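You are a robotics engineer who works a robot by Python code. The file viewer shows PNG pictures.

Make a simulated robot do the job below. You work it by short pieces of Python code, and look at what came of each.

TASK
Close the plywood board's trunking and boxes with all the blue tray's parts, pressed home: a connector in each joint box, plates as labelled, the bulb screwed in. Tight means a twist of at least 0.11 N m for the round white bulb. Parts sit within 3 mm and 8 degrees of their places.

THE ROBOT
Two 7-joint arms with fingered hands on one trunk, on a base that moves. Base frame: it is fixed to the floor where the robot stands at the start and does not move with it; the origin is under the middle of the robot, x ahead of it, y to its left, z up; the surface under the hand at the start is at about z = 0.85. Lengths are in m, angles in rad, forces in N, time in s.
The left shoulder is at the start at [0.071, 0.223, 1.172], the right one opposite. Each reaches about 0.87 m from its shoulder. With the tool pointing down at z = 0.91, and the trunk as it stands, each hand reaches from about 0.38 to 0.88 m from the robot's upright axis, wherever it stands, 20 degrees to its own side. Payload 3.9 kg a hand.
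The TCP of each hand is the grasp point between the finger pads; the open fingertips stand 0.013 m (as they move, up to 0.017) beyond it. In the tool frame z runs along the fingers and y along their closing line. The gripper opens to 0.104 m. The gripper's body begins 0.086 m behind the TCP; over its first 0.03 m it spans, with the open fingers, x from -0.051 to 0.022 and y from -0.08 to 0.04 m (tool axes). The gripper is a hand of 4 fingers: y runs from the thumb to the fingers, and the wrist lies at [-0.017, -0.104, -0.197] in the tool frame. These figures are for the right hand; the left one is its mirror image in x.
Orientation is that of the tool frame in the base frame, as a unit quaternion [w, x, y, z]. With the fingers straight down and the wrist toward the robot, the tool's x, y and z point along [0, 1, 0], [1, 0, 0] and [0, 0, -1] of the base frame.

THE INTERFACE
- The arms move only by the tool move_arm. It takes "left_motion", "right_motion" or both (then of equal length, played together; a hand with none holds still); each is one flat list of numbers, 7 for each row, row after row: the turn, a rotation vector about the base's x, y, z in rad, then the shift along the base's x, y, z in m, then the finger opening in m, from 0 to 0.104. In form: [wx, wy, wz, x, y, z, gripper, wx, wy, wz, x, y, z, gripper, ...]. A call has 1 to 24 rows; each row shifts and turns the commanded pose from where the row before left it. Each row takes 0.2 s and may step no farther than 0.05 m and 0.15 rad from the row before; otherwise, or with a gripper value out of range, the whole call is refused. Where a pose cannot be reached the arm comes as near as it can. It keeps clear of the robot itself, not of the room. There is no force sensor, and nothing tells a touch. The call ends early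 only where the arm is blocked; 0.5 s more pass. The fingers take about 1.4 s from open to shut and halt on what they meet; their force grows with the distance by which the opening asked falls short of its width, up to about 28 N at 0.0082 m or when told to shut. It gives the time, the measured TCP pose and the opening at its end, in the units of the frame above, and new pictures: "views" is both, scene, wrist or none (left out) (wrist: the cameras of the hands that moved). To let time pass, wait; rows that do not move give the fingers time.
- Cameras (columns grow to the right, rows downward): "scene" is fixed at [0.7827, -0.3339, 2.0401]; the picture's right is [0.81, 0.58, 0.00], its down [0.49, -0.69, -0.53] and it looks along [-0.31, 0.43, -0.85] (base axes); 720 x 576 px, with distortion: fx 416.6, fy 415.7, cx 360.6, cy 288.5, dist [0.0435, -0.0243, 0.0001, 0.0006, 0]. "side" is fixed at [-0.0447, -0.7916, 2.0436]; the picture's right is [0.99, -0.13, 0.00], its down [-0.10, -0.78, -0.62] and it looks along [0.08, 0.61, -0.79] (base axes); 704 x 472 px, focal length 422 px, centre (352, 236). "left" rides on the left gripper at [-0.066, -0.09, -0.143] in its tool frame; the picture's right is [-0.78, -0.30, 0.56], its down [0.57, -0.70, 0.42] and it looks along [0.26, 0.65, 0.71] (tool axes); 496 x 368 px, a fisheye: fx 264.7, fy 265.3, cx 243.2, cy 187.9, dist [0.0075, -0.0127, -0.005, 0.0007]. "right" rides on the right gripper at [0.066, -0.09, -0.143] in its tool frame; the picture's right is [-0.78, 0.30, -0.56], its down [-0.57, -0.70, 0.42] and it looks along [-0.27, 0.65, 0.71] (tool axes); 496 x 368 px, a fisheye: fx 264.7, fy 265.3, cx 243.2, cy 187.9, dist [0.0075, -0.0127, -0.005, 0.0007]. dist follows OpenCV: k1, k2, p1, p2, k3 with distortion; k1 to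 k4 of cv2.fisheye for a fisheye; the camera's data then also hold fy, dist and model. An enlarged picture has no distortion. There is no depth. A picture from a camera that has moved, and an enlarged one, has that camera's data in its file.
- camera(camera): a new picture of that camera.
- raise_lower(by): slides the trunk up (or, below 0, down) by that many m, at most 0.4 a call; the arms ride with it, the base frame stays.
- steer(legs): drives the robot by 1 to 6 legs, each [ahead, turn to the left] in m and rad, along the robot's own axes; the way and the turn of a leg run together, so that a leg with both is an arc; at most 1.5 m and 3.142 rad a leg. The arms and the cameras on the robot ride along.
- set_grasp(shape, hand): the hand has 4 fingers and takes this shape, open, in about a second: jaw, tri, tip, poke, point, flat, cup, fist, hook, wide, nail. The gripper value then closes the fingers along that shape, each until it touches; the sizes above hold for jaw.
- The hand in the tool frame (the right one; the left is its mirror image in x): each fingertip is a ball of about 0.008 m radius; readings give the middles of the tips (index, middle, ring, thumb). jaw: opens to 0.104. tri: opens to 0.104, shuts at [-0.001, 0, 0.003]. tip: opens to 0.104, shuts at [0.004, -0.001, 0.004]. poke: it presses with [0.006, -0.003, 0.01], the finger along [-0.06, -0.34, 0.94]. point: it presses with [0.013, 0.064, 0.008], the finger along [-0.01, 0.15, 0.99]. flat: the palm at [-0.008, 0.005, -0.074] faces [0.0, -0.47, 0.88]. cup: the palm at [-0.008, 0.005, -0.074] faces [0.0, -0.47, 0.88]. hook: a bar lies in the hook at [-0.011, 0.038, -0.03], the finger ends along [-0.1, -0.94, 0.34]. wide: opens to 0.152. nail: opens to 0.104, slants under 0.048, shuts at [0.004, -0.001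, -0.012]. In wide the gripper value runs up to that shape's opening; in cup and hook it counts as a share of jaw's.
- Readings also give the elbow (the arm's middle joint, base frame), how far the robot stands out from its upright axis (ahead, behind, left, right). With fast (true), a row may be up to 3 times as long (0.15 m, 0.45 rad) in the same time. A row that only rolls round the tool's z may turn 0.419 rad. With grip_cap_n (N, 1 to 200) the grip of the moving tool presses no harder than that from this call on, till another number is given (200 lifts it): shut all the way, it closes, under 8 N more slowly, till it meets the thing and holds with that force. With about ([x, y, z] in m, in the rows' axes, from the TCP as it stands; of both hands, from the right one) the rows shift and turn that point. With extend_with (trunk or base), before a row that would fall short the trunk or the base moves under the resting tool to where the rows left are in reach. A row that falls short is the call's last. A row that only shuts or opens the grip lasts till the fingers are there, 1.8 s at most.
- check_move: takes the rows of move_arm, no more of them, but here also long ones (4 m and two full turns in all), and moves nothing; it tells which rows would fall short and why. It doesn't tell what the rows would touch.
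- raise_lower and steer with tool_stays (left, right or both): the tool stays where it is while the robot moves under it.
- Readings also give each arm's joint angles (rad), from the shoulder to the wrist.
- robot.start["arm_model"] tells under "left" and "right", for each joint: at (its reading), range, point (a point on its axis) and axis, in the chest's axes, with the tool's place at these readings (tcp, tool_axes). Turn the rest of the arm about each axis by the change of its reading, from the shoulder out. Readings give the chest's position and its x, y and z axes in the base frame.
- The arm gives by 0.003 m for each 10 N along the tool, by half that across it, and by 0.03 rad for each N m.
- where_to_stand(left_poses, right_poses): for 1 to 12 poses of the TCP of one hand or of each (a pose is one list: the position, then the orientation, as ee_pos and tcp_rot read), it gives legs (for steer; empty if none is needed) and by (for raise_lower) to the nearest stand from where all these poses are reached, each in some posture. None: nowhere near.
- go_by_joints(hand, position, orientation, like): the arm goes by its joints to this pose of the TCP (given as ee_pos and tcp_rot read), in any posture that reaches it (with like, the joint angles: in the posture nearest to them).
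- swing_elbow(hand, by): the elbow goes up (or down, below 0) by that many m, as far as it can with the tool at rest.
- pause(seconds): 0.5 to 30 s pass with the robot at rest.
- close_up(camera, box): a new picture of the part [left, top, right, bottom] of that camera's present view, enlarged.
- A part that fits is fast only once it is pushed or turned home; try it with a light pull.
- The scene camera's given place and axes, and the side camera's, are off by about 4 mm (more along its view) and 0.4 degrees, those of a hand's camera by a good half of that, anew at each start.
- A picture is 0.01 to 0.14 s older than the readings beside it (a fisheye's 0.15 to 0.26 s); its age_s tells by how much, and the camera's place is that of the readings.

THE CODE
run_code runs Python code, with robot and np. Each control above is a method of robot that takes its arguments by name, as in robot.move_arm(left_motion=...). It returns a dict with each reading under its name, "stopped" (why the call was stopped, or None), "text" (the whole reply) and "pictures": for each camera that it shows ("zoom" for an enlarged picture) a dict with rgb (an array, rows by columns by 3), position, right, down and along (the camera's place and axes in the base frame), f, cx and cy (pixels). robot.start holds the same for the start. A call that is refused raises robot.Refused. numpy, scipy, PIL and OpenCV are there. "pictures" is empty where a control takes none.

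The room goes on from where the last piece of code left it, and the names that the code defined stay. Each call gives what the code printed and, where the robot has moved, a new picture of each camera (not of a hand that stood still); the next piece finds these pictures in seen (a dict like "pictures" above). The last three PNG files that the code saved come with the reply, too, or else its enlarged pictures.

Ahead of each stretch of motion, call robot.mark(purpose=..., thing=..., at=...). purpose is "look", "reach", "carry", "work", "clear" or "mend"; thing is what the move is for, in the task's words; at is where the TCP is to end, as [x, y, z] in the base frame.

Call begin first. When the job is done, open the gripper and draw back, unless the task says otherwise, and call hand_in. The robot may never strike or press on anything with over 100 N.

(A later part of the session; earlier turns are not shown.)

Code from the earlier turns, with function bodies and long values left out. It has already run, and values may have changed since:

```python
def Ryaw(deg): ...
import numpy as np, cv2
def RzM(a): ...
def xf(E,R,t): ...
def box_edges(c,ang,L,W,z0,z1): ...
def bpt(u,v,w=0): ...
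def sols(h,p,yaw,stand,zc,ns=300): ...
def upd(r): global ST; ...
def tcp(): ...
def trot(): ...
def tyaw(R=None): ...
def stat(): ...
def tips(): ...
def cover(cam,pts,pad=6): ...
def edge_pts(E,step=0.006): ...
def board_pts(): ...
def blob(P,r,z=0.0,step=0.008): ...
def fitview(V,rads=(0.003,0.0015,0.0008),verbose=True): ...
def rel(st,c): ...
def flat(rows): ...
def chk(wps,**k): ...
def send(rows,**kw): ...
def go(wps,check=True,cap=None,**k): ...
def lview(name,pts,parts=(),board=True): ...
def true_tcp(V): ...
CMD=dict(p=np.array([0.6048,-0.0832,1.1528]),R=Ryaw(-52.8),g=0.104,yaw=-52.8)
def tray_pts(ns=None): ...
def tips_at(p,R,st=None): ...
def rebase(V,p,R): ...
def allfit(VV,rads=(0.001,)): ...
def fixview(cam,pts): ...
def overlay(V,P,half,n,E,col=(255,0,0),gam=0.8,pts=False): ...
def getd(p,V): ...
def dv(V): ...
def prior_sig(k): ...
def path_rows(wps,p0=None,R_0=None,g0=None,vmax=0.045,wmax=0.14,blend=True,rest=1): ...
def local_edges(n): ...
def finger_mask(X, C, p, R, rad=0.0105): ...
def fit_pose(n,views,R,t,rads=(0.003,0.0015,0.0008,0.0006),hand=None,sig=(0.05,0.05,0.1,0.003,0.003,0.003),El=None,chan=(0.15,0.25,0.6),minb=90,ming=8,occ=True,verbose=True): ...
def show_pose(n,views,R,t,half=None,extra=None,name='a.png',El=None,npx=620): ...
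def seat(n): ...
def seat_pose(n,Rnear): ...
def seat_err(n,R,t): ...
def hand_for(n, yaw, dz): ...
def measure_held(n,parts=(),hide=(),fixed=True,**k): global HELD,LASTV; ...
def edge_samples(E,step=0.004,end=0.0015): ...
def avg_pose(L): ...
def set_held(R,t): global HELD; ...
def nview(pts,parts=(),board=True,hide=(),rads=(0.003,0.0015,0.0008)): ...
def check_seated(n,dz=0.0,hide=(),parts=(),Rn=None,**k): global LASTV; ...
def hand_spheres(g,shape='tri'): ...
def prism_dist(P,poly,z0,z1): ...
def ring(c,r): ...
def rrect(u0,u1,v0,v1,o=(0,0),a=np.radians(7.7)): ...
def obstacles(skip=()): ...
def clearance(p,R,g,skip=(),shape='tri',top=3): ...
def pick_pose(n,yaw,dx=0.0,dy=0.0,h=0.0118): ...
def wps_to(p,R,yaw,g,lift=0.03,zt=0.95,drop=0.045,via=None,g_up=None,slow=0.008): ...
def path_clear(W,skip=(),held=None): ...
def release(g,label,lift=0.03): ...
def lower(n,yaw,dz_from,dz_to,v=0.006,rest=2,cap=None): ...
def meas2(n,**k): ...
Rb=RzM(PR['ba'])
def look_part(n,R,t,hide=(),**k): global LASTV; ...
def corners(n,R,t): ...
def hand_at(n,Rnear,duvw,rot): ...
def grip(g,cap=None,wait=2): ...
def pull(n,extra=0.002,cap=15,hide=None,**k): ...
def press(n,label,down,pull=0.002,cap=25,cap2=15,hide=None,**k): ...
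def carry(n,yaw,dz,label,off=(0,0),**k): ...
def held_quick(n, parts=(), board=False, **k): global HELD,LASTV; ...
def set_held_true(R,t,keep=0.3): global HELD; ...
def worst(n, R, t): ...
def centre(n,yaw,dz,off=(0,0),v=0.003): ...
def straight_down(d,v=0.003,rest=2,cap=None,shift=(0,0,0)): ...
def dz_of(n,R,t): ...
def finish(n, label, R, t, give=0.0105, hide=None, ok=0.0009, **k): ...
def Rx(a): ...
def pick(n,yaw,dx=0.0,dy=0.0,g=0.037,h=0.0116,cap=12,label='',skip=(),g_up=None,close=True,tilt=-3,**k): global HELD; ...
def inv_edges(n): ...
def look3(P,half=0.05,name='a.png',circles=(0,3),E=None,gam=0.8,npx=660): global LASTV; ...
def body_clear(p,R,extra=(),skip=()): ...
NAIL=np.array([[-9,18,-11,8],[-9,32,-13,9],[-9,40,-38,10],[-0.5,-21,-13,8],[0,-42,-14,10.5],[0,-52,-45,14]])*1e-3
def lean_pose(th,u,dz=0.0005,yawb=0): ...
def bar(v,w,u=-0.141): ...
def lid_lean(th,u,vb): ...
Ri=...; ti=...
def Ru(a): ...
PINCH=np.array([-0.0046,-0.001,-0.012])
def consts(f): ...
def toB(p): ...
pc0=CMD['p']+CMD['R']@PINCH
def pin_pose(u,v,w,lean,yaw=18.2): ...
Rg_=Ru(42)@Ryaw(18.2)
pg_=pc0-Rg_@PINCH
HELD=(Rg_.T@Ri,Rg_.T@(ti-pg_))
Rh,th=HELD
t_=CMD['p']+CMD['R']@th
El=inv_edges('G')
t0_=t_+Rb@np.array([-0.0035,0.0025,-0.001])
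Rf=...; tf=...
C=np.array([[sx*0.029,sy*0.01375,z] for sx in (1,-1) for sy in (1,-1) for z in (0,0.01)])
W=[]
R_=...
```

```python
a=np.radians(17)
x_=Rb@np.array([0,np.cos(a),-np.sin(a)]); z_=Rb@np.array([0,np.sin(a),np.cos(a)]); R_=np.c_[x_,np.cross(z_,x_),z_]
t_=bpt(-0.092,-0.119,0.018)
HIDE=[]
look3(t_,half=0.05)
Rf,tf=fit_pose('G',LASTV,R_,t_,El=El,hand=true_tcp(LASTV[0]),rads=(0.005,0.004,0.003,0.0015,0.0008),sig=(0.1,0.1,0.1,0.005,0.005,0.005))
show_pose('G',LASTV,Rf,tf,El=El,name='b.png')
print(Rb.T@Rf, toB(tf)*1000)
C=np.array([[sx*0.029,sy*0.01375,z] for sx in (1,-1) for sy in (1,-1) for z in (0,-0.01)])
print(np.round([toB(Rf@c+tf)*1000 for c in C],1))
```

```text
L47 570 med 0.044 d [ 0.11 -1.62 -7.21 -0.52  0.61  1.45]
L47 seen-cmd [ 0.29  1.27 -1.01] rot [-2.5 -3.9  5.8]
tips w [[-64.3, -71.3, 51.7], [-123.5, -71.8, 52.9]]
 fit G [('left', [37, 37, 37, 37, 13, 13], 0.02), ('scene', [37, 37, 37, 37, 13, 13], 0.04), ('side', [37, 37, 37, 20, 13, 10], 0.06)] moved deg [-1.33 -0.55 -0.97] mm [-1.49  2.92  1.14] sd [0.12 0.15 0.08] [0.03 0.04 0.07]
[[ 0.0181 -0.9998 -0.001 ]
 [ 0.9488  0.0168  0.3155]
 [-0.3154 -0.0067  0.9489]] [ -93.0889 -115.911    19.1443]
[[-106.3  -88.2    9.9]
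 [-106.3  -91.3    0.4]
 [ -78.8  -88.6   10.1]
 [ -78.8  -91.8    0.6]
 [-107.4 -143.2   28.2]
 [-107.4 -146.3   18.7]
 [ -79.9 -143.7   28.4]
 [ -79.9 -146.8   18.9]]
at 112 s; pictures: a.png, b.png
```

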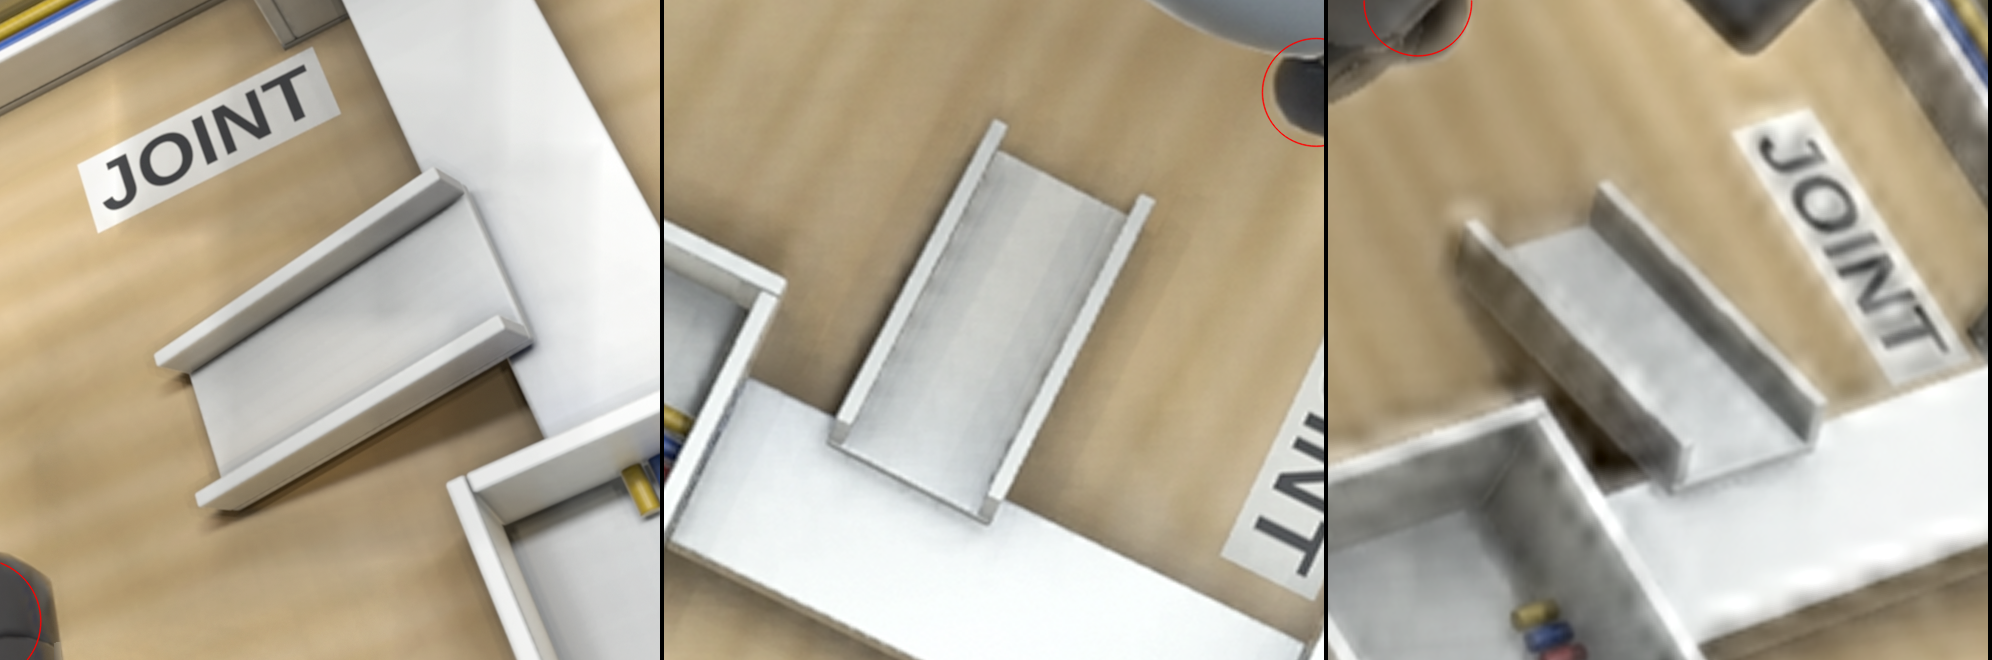

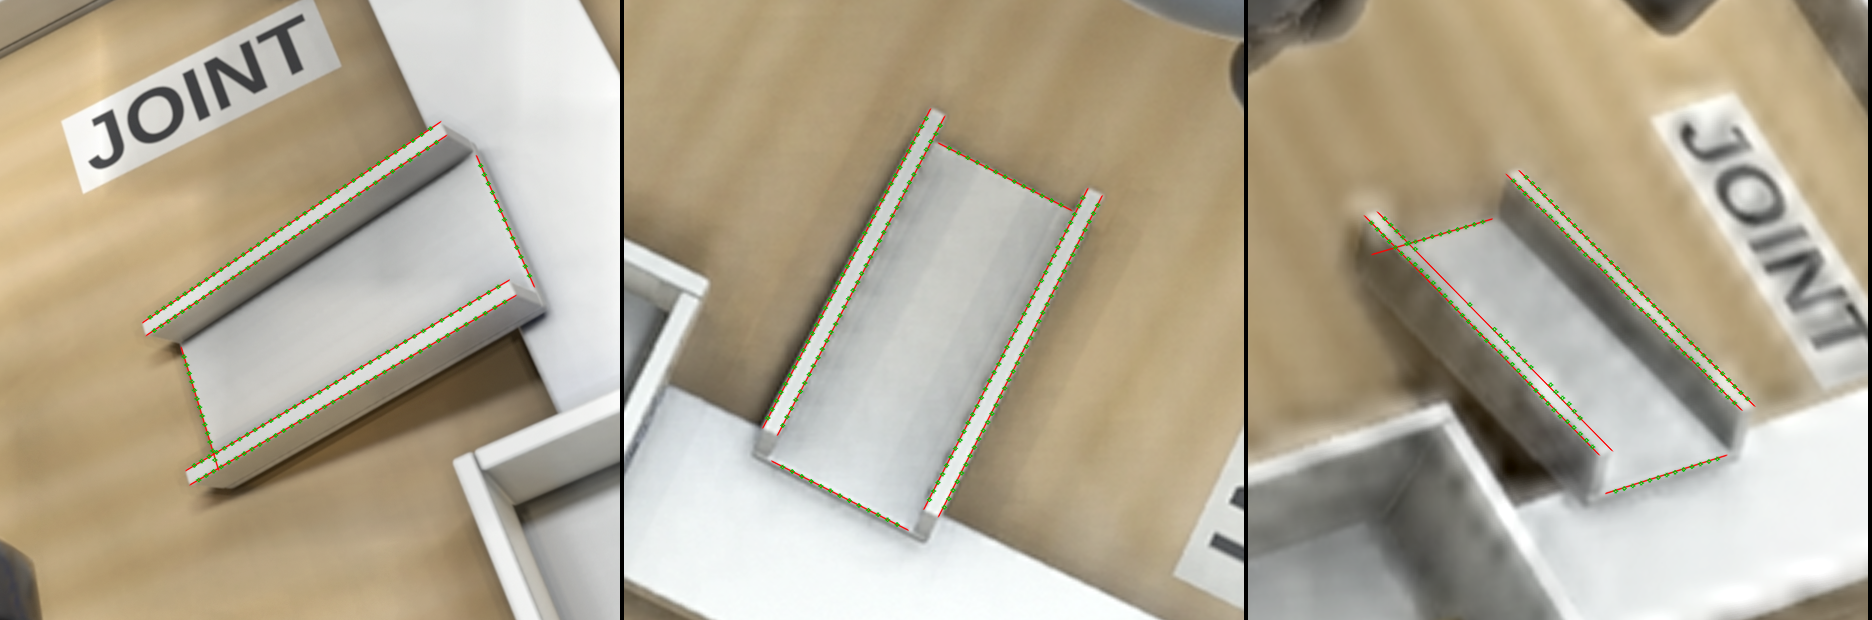

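```python
Ri,ti=Rf.copy(),tf.copy()
pcG=toB(Ri@np.array([0.016,0,-0.005])+ti)*1000; print(pcG)
yw=7.7-1.1+11.5
SEQ=[(pcG[0],pcG[1],pcG[2]+0.8,-8),(-100,-92,35,5),(-130,-80,38,35),(-150,-82,35,48),(-150,-88.4,35,48),(-150,-91.7,42.5,48),(-150,-97.2,50,48),(-150,-107,52,48),(-150,-122,52,48),(-150,-148,47,48),(-140,-135,52,48),(-88,-78,40,48),(-85,-78,30,48),(-85,-84,20,40),(-85,-88,9.5,28)]
for s in SEQ:
    p_,R_=pin_pose(*s,yaw=yw); print(np.round(s,1),body_clear(p_,R_,[NAIL])[:3])
W=[pin_pose(*s,yaw=yw)+(0.044,0.02,yw) for s in SEQ]
print(chk(W))
```

```text
[ -92.7948 -102.308     9.3529]
[ -92.8 -102.3   10.2   -8. ] [(1.3, 'board', 10), (11.8, 'lamp', 14), (13.0, 'table', 10)]
[-100  -92   35    5] [(23.5, 'lamp', 14), (25.9, 'board', 10), (37.7, 'table', 10)]
[-130  -80   38   35] [(27.5, 'board', 14), (30.0, 'lamp', 15), (38.9, 'runB', 14)]
[-150  -82   35   48] [(18.0, 'socket', 8), (19.8, 'runB', 14), (23.7, 'board', 14)]
[-150.   -88.4   35.    48. ] [(18.0, 'socket', 8), (19.8, 'runB', 14), (23.1, 'lamp', 15)]
[-150.   -91.7   42.5   48. ] [(24.8, 'runB', 14), (25.5, 'socket', 8), (27.3, 'lamp', 14)]
[-150.   -97.2   50.    48. ] [(26.9, 'lamp', 14), (30.6, 'runB', 14), (33.0, 'socket', 8)]
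[-150 -107   52   48] [(22.3, 'lamp', 14), (32.2, 'runB', 14), (35.0, 'socket', 8)]
[-150 -122   52   48] [(17.4, 'lamp', 10), (32.2, 'runB', 14), (32.5, 'runE', 10)]
[-150 -148   47   48] [(11.8, 'lamp', 10), (22.6, 'runE', 10), (28.2, 'runB', 14)]
[-140 -135   52   48] [(14.9, 'lamp', 14), (27.3, 'runE', 10), (35.0, 'socket', 8)]
[-88 -78  40  48] [(25.2, 'lamp', 15), (28.7, 'board', 14), (35.1, 'runA', 8)]
[-85 -78  30  48] [(17.3, 'lamp', 15), (18.7, 'board', 14), (25.6, 'runA', 8)]
[-85 -84  20  40] [(9.2, 'board', 14), (10.7, 'lamp', 15), (20.9, 'table', 14)]
[-85.  -88.    9.5  28. ] [(-0.6, 'board', 14), (8.3, 'lamp', 15), (11.1, 'table', 14)]
True
at 112 s; pictures: scene, side
```

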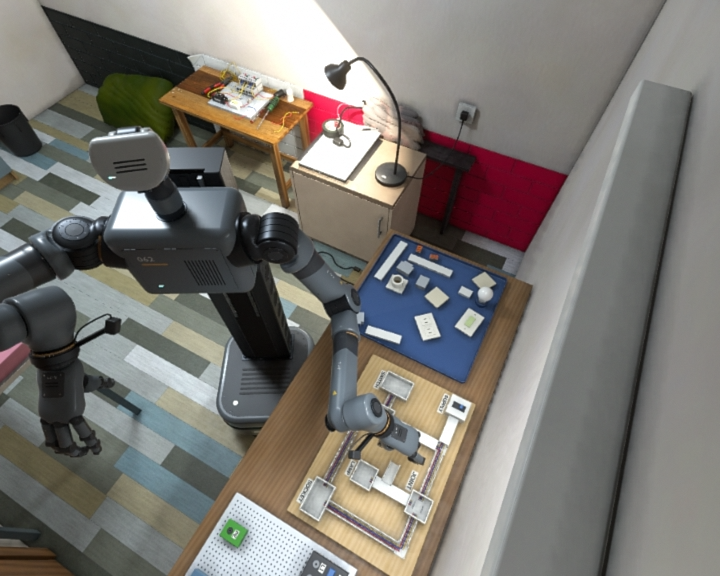

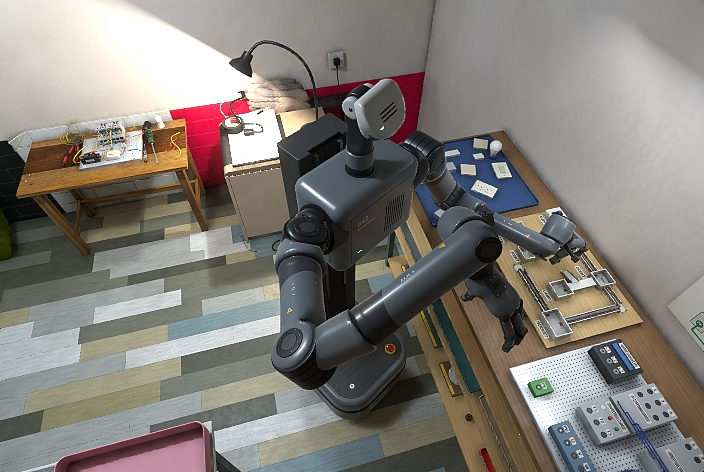

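```python
W=[]
for (u,v,w,l,st) in [(pcG[0],pcG[1]+3,32,-8,0.015),(pcG[0],pcG[1]-0.6,pcG[2]+1.0,-8,0.008)]:
    p_,R_=pin_pose(u,v,w,l,yaw=yw); W.append((p_,R_,0.0385,st,yw))
robot.mark(purpose='mend',thing='lid G that lies upside down: pinch its low end',at=[float(x) for x in W[-1][0]])
go(W,rest=2)
tips()
look3(bpt(*(pcG/1000)),half=0.04)
```

```text
t 113.4 tcp [ 751.3 -129.2  860.1] yaw 18.10 tilt [-7.78 -1.16] gap 39.2 q [ 0.02  0.47  0.04  1.64 -0.09 -1.36  1.32] elbow [0.39 0.11 1.01] chest z 1.272
   read-cmd [ 1.3  3.5 -1.4] dyaw 0.10
tips [[-10.1, 26.0, -12.5], [10.8, -2.9, -45.4], [30.9, -7.4, -53.3], [-1.5, -27.3, -12.4]]
L48 468 med 0.051 d [-0.22 -4.48 -1.79 -1.26  0.3   2.32]
L48 seen-cmd [ 1.06  2.02 -1.37] rot [ 2.8 -1.6  3.6]
tips w [[-63.9, -101.4, 9.6], [-117.9, -102.8, 9.6]]
at 113 s; pictures: scene, left, side, a.png
```

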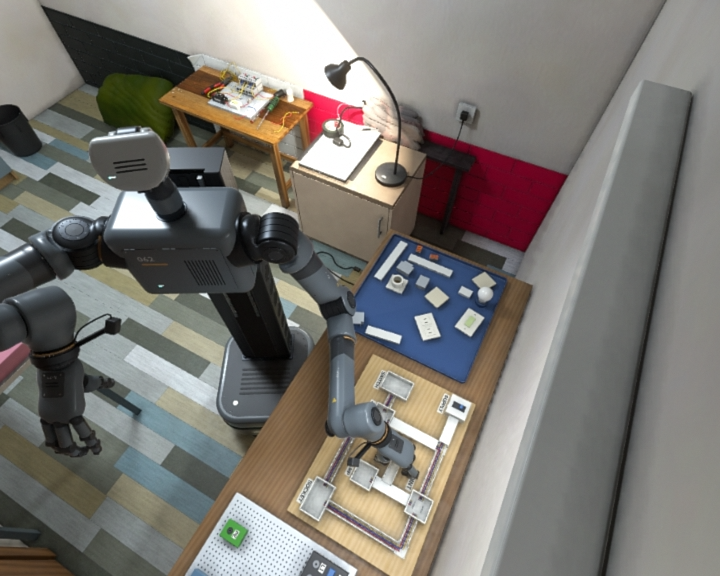

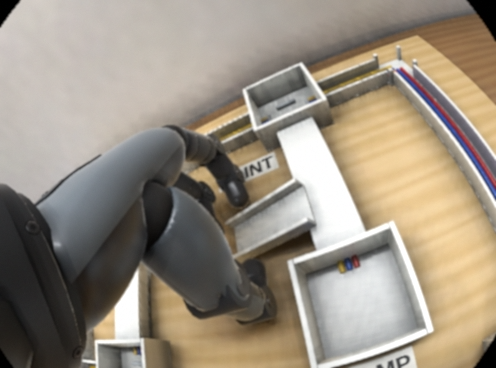

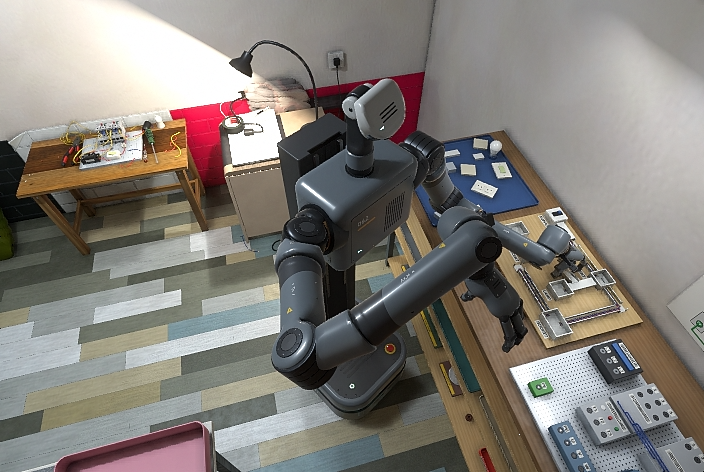

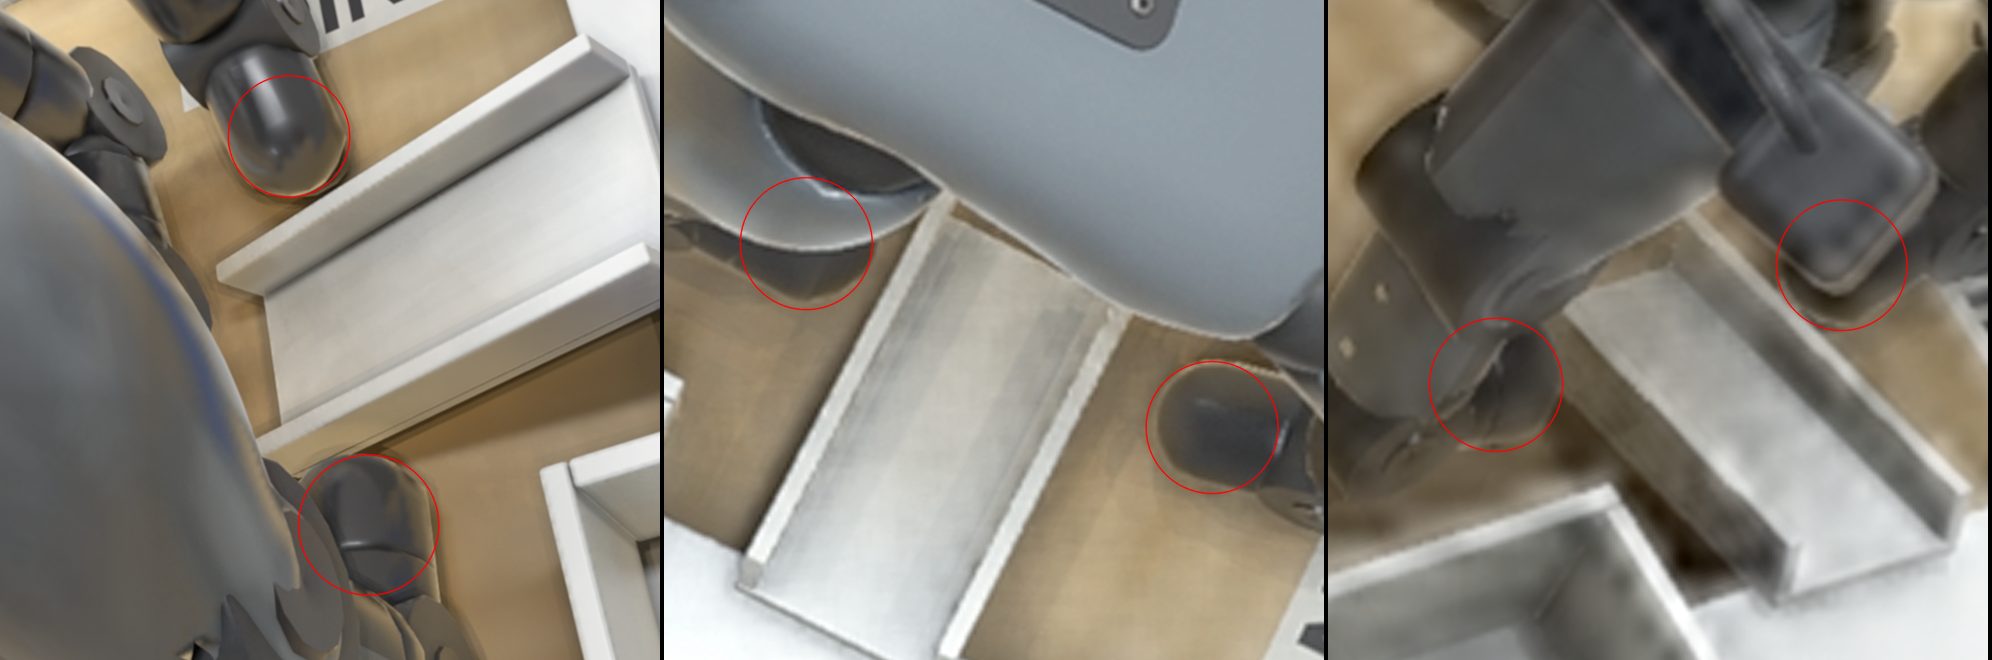

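```python
pt_,Rt_=true_tcp(LASTV[0])
HELD=(Rt_.T@Ri,Rt_.T@(ti-pt_))
grip(0.0,cap=5,wait=2)
W=[]
for (u,v,w,l,st) in [(pcG[0],pcG[1]+1,24,-8,0.007),(-100,-90,36,5,0.014),(-128,-80,40,32,0.02),(-149,-82,36,48,0.012)]:
    p_,R_=pin_pose(u,v,w,l,yaw=yw); W.append((p_,R_,0.0,st,yw))
robot.mark(purpose='mend',thing='lid G that lies upside down: take it to the box wall to turn it over',at=[float(x) for x in W[-1][0]])
go(W,rest=2,wmax=0.11)
tips()
def seeG(El=None,rads=(0.004,0.003,0.0015,0.0008),R_=None,t_=None):
    global Rf,tf
    if R_ is None:
        R_=CMD['R']@HELD[0]; t_=CMD['p']+CMD['R']@HELD[1]
    look3(t_,half=0.05)
    El=El or inv_edges('G')
    Rf,tf=fit_pose('G',LASTV,R_,t_,El=El,hand=true_tcp(LASTV[0]),rads=rads,sig=(0.1,0.1,0.1,0.004,0.004,0.004))
    show_pose('G',LASTV,Rf,tf,El=El,name='b.png')
    print(Rb.T@Rf, toB(tf)*1000)
    print(np.round([toB(Rf@c+tf)*1000 for c in C],1))
    p,R=true_tcp(LASTV[0]); print('tips in lid',[np.round(Rf.T@(q-tf)*1000,1) for q in np.array(tips_at(p,R))[[0,3]]])
seeG()
```

```text
t 115.1 tcp [ 751.3 -129.2  860.1] yaw 18.10 tilt [-7.62 -1.13] gap 23.7 q [ 0.02  0.47  0.04  1.64 -0.09 -1.36  1.32] elbow [0.39 0.11 1.01] chest z 1.272
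tips [[-8.6, 17.8, -11.7], [10.8, -3.0, -53.4], [30.3, -6.7, -61.0], [-0.3, -21.0, -12.9]]
t 118.3 tcp [ 690.8 -108.3  894.4] yaw 14.86 tilt [47.53  5.11] gap 23.6 q [ 0.33  0.44 -0.31  1.27 -0.47 -2.02  0.98] elbow [0.42 0.03 1.03] chest z 1.270
   read-cmd [ 0.5  2.3 -0.8] dyaw 0.16
tips [[-8.6, 17.8, -11.7], [11.1, -2.5, -55.6], [30.0, -6.0, -62.0], [-0.3, -21.0, -12.9]]
L49 471 med 0.088 d [-3.39 -1.75 -2.94  0.83  0.69  2.14]
L49 seen-cmd [ 0.32  2.04 -1.22] rot [ 0.6 -2.9  3.8]
tips w [[-129.2, -80.1, 34.2], [-168.8, -80.4, 35.8]]
 fit G [('left', [19, 1, 13, 14, 0, 0], 0.15), ('scene', [0, 0, 0, 0, 0, 2], 0.05), ('side', [0, 0, 4, 4, 0, 4], 0.18)] moved deg [-9.68  4.74 -3.89] mm [-1.55  1.05  4.84] sd [1.47 1.01 0.71] [0.47 0.37 0.86]
[[ 0.1342 -0.9896  0.0526]
 [ 0.8728  0.0929 -0.4791]
 [ 0.4692  0.1102  0.8762]] [-152.0379  -97.4877   34.2792]
[[-161.8  -70.9   49.4]
 [-162.3  -66.1   40.6]
 [-134.5  -73.5   46.4]
 [-135.1  -68.7   37.6]
 [-169.5 -121.5   22.2]
 [-170.1 -116.7   13.4]
 [-142.3 -124.1   19.2]
 [-142.8 -119.3   10.4]]
tips in lid [array([ 18.2, -21. ,  -7.2]), array([13.4, 18.4, -7.8])]
at 118 s; pictures: scene, left, side, a.png, b.png
```

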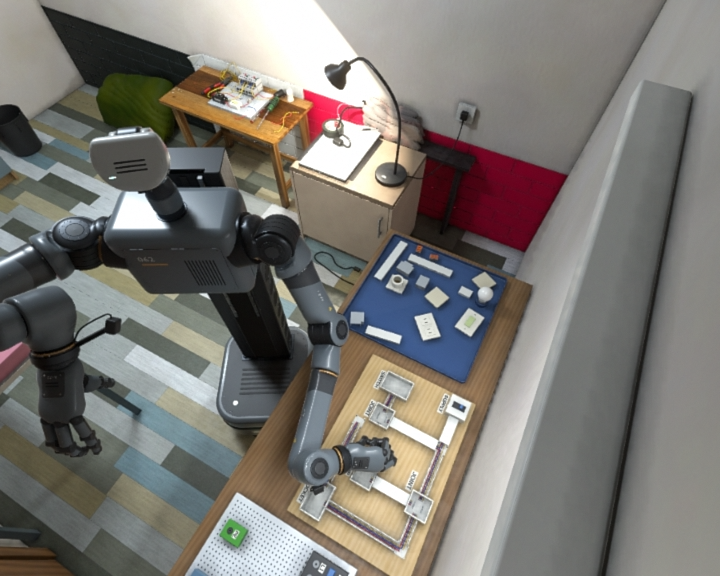

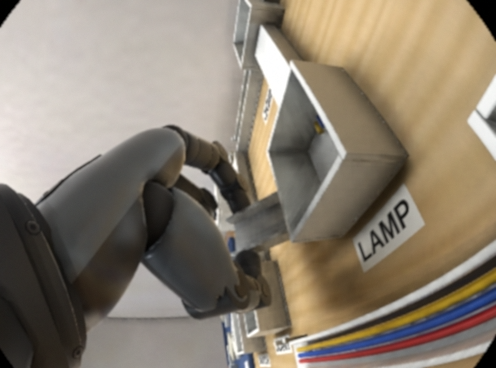

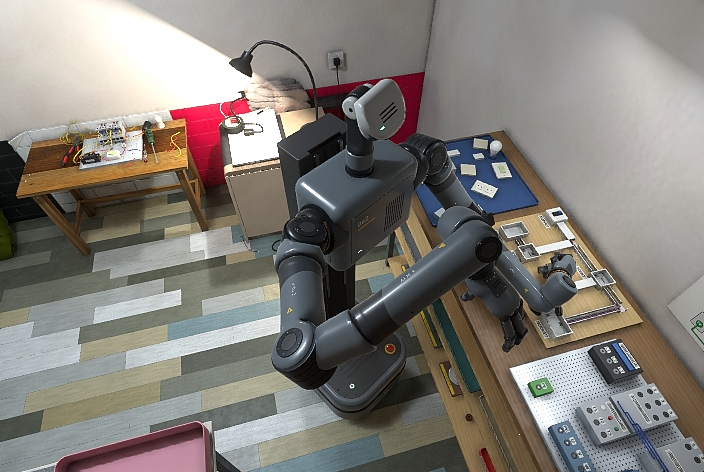

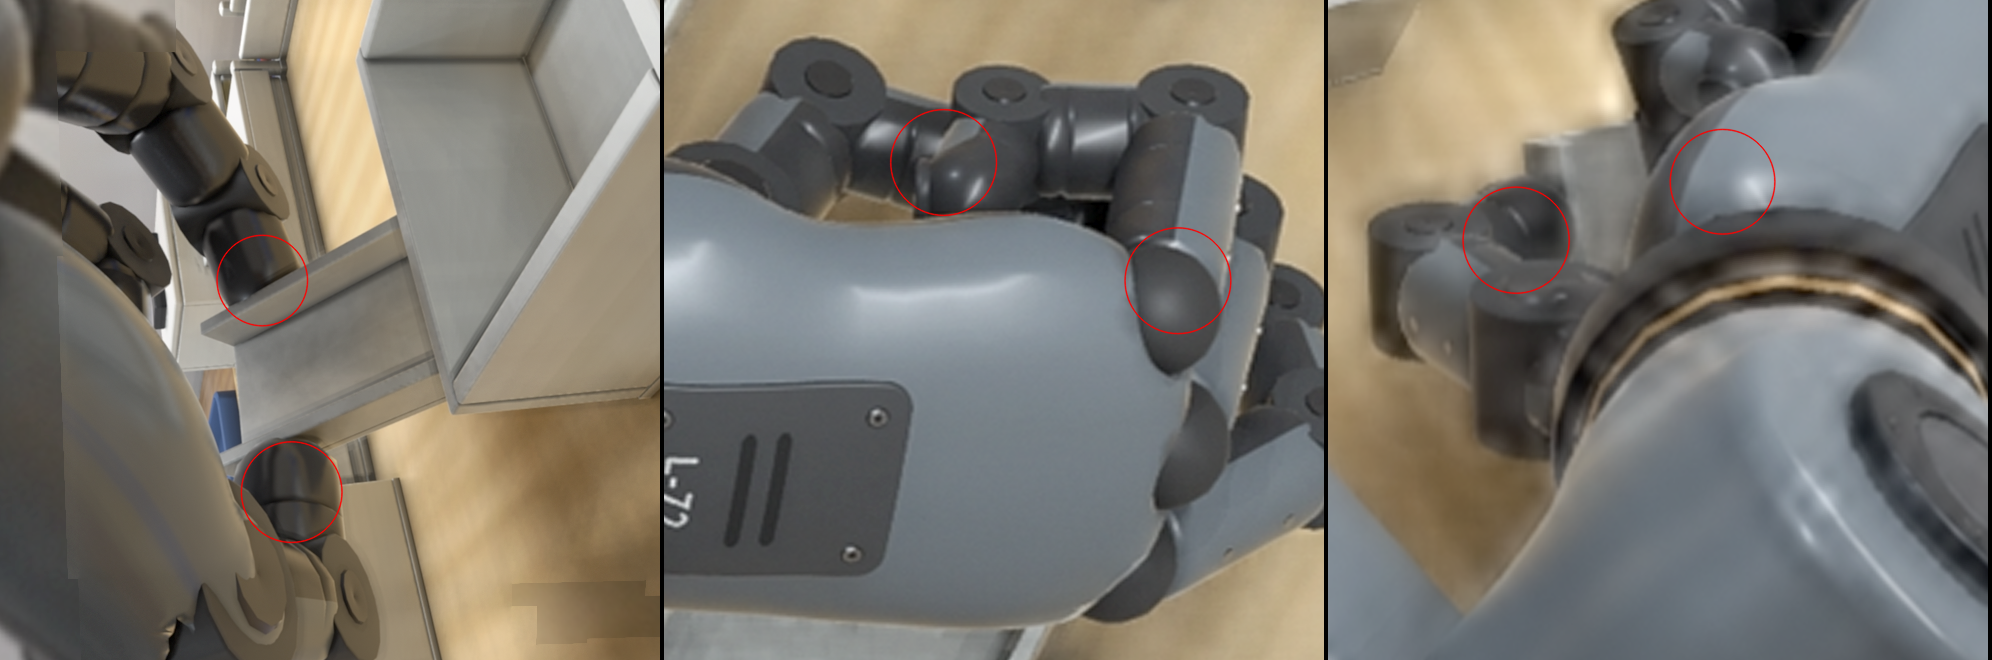

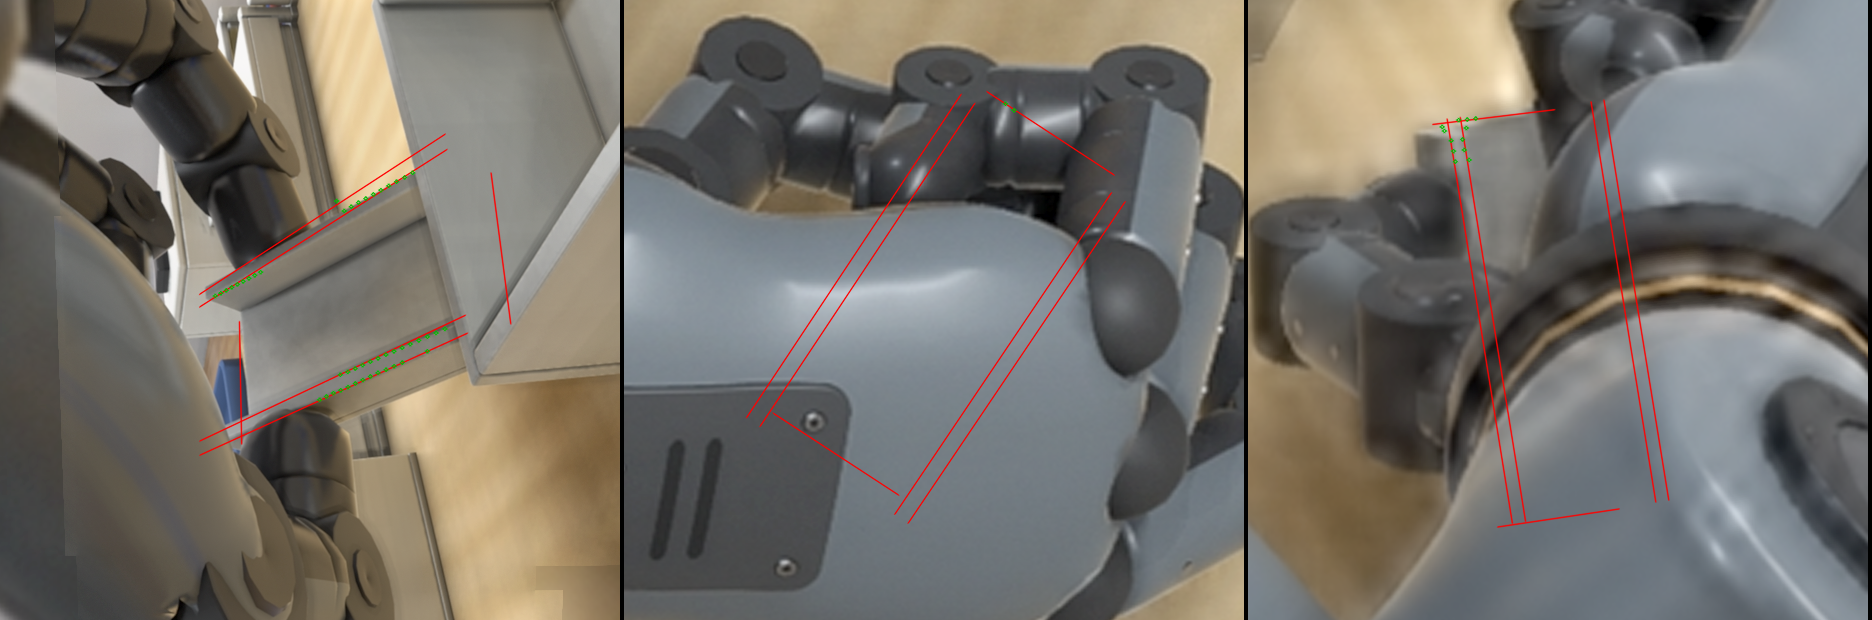

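```python
pt_,Rt_=true_tcp(LASTV[0])
R_=Rt_@HELD[0]; t_=pt_+Rt_@HELD[1]+Rb@np.array([0.0015,0,0])
show_pose('G',LASTV,R_,t_,El=El,name='b.png')
print(Rb.T@R_); print(np.round([toB(R_@c+t_)*1000 for c in C],1))
```

```text
[[ 0.0161 -0.9999  0.002 ]
 [ 0.7936  0.0115 -0.6084]
 [ 0.6083  0.0114  0.7936]]
[[-161.7  -73.6   46. ]
 [-161.7  -67.5   38.1]
 [-134.2  -73.9   45.7]
 [-134.2  -67.8   37.8]
 [-162.6 -119.6   10.7]
 [-162.7 -113.5    2.8]
 [-135.1 -119.9   10.4]
 [-135.2 -113.9    2.5]]
at 118 s; pictures: b.png
```

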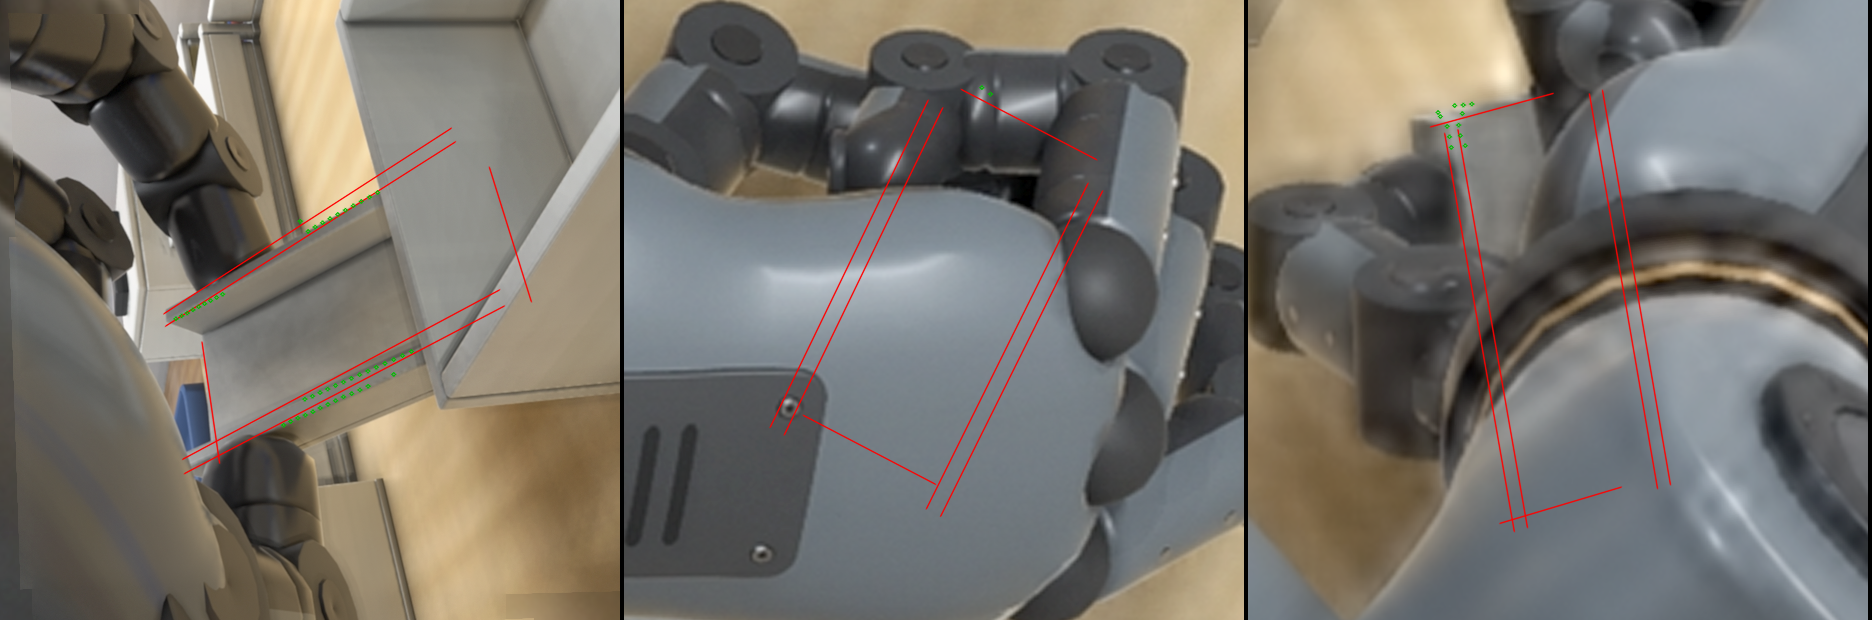

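```python
W=[]
for (v,w,st) in [(-87.5,36,0.005),(-91.7,43.5,0.005),(-97.2,50.3,0.005),(-107,52.5,0.006),(-122,52.5,0.006),(-147,48,0.007)]:
    p_,R_=pin_pose(-149.5,v-2,w+1,48,yaw=yw); W.append((p_,R_,0.0,st,yw))
robot.mark(purpose='mend',thing='lid G: swing it over against the box wall',at=[float(x) for x in W[-1][0]])
go(W,rest=2)
tips()
def lid_from_pinch(elev_dir,along=0.016,z=-0.005):
    # elev_dir: direction of the free end, degrees from straight down, + to the left
    a=np.radians(elev_dir); x_=-Rb@np.array([0,np.sin(a),-np.cos(a)]); z_=Rb@np.array([0,-np.cos(a),-np.sin(a)])
    R_=np.c_[x_,np.cross(z_,x_),z_]
    p,R=true_tcp(LASTV[0]); pc=np.array(tips_at(p,R))[[0,3]].mean(0)
    return R_,pc-R_@np.array([along,0,z])
look3(CMD['p']+CMD['R']@PINCH+np.array([0,0.012,-0.008]),half=0.05)
R_,t_=lid_from_pinch(57)
show_pose('G',LASTV,R_,t_,El=El,name='b.png')
```

```text
t 122.0 tcp [ 700.6 -175.5  908.2] yaw 14.86 tilt [47.53  5.11] gap 0.1 q [ 0.55  0.22 -0.1   0.96 -0.74 -1.91  0.91] elbow [ 0.4  -0.06  1.05] chest z 1.270
   read-cmd [1.8 1.5 0. ] dyaw 0.16
tips [[-7.1, 3.4, -10.6], [10.9, -3.7, -46.6], [30.0, -7.7, -53.9], [-1.0, -9.6, -12.2]]
L50 610 med 0.104 d [-1.93  1.11 -4.21  0.6   0.24  1.88]
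L50 seen-cmd [ 0.63  1.62 -0.95] rot [-2.7 -2.8  2.8]
tips w [[-143.9, -147.5, 45.9], [-157.8, -146.3, 49.7]]
at 122 s; pictures: scene, left, side, a.png, b.png
```

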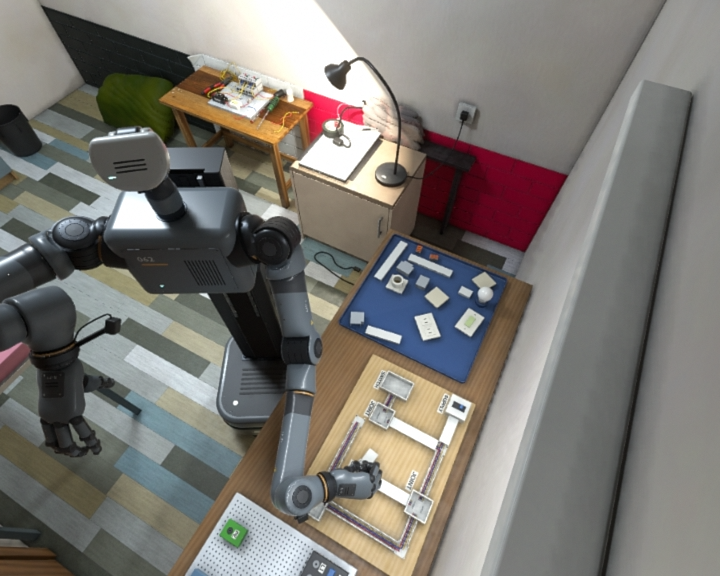

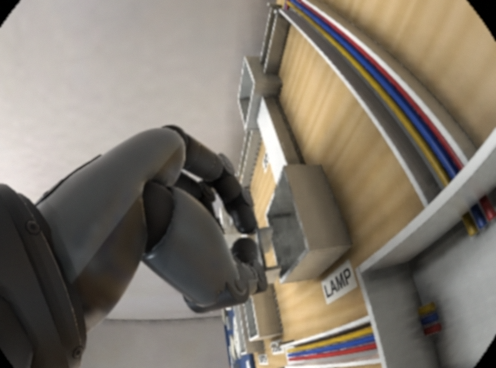

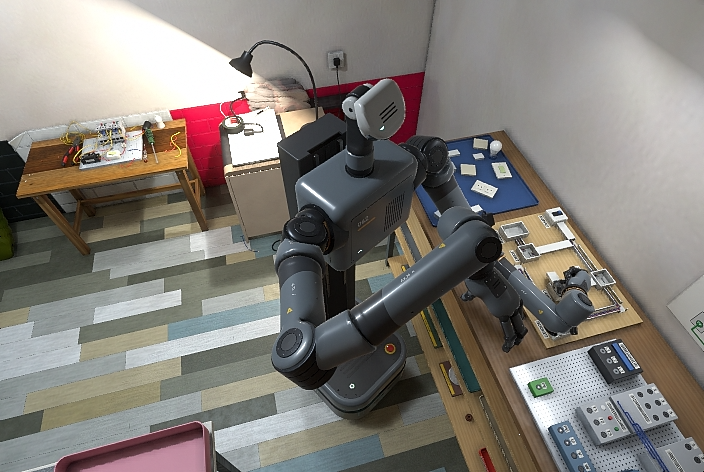

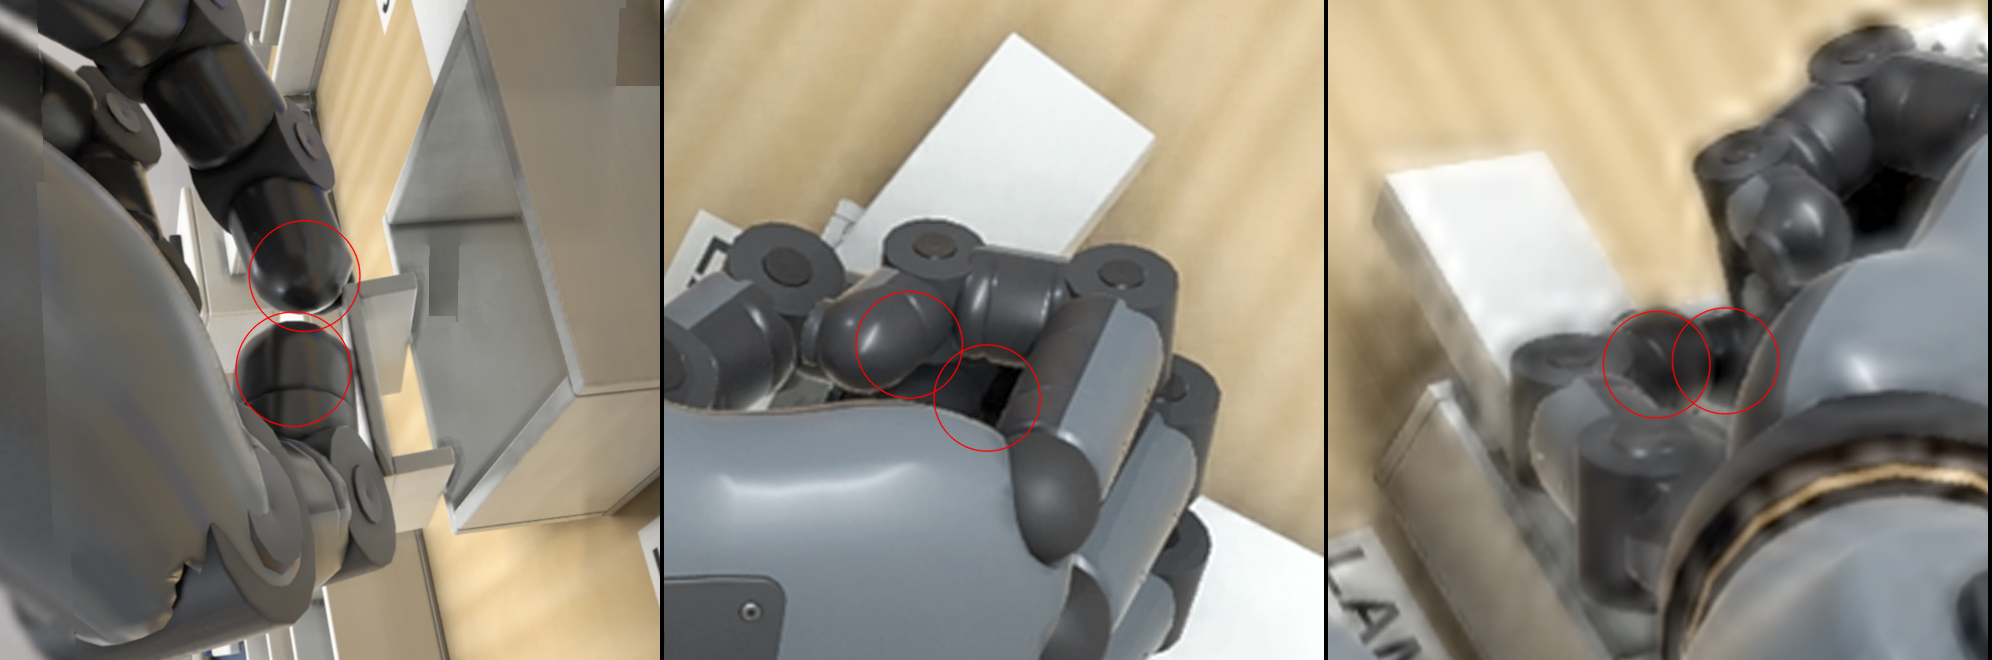

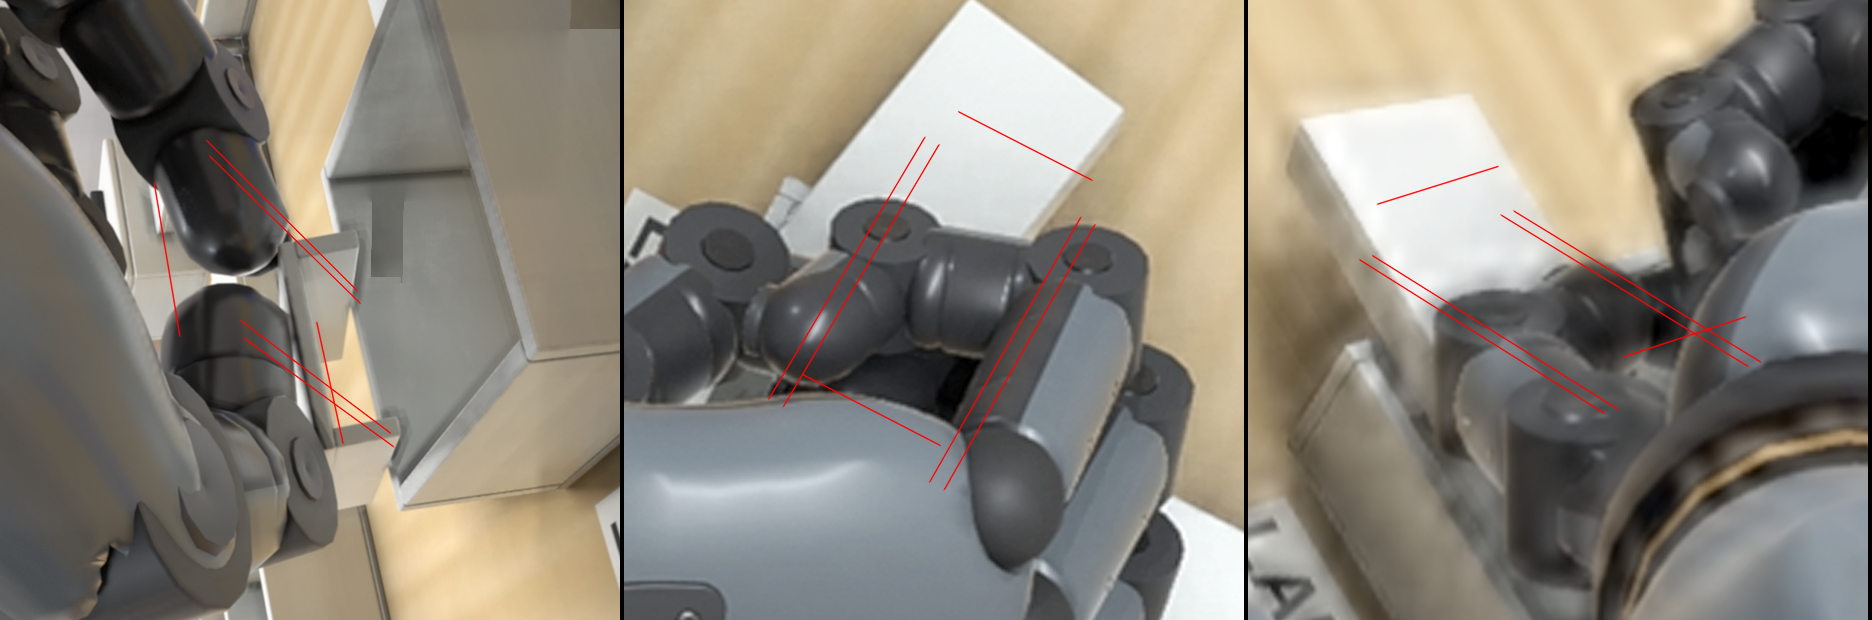

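```python
print([np.round(e*1000,1).tolist() for e in local_edges('G')])
VL,VS,VD=LASTV
def px_world(view,uv): pass
a=np.radians(28); yy=np.radians(-6)
x_=Rb@RzM(yy)@np.array([0,np.cos(a),-np.sin(a)]); z_=Rb@RzM(yy)@np.array([0,np.sin(a),np.cos(a)]); R_=np.c_[x_,np.cross(z_,x_),z_]
t_=bpt(-0.158,-0.101,0.0225)
show_pose('G',LASTV,R_,t_,name='a.png')
Rf,tf=fit_pose('G',LASTV,R_,t_,hand=true_tcp(LASTV[0]),rads=(0.005,0.004,0.003,0.0015,0.0008),sig=(0.1,0.1,0.1,0.005,0.005,0.005))
show_pose('G',LASTV,Rf,tf,name='b.png')
print(Rb.T@Rf, toB(tf)*1000)
print(np.round([toB(Rf@c+tf)*1000 for c in C],1))
```

```text
[[[28.9, -13.8, 0.0], [28.9, 13.8, 0.0], [-1000.0, 0.0, 0.0]], [[28.9, 13.8, 0.0], [-28.9, 13.8, 0.0], [-0.0, -1000.0, 0.0]], [[-28.9, 13.8, 0.0], [-28.9, -13.8, 0.0], [1000.0, 0.0, 0.0]], [[-28.9, -13.8, 0.0], [28.9, -13.8, 0.0], [-0.0, 1000.0, 0.0]]]
 fit G [('left', [2, 15, 2, 4], 0.18), ('scene', [0, 26, 8, 22], 0.09), ('side', [0, 7, 0, 9], 0.37)] moved deg [-3.24 -3.55  0.04] mm [2.29 1.09 1.19] sd [0.27 0.41 0.35] [0.06 0.21 0.13]
[[ 0.1183 -0.993   0.002 ]
 [ 0.8464  0.1018  0.5227]
 [-0.5193 -0.0602  0.8525]] [-155.5848 -100.2239   23.6925]
[[-165.8  -74.3    7.8]
 [-165.8  -79.5   -0.7]
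 [-138.5  -77.1    9.5]
 [-138.5  -82.3    0.9]
 [-172.7 -123.4   37.9]
 [-172.7 -128.6   29.4]
 [-145.4 -126.2   39.6]
 [-145.4 -131.4   31.1]]
at 122 s; pictures: a.png, b.png
```

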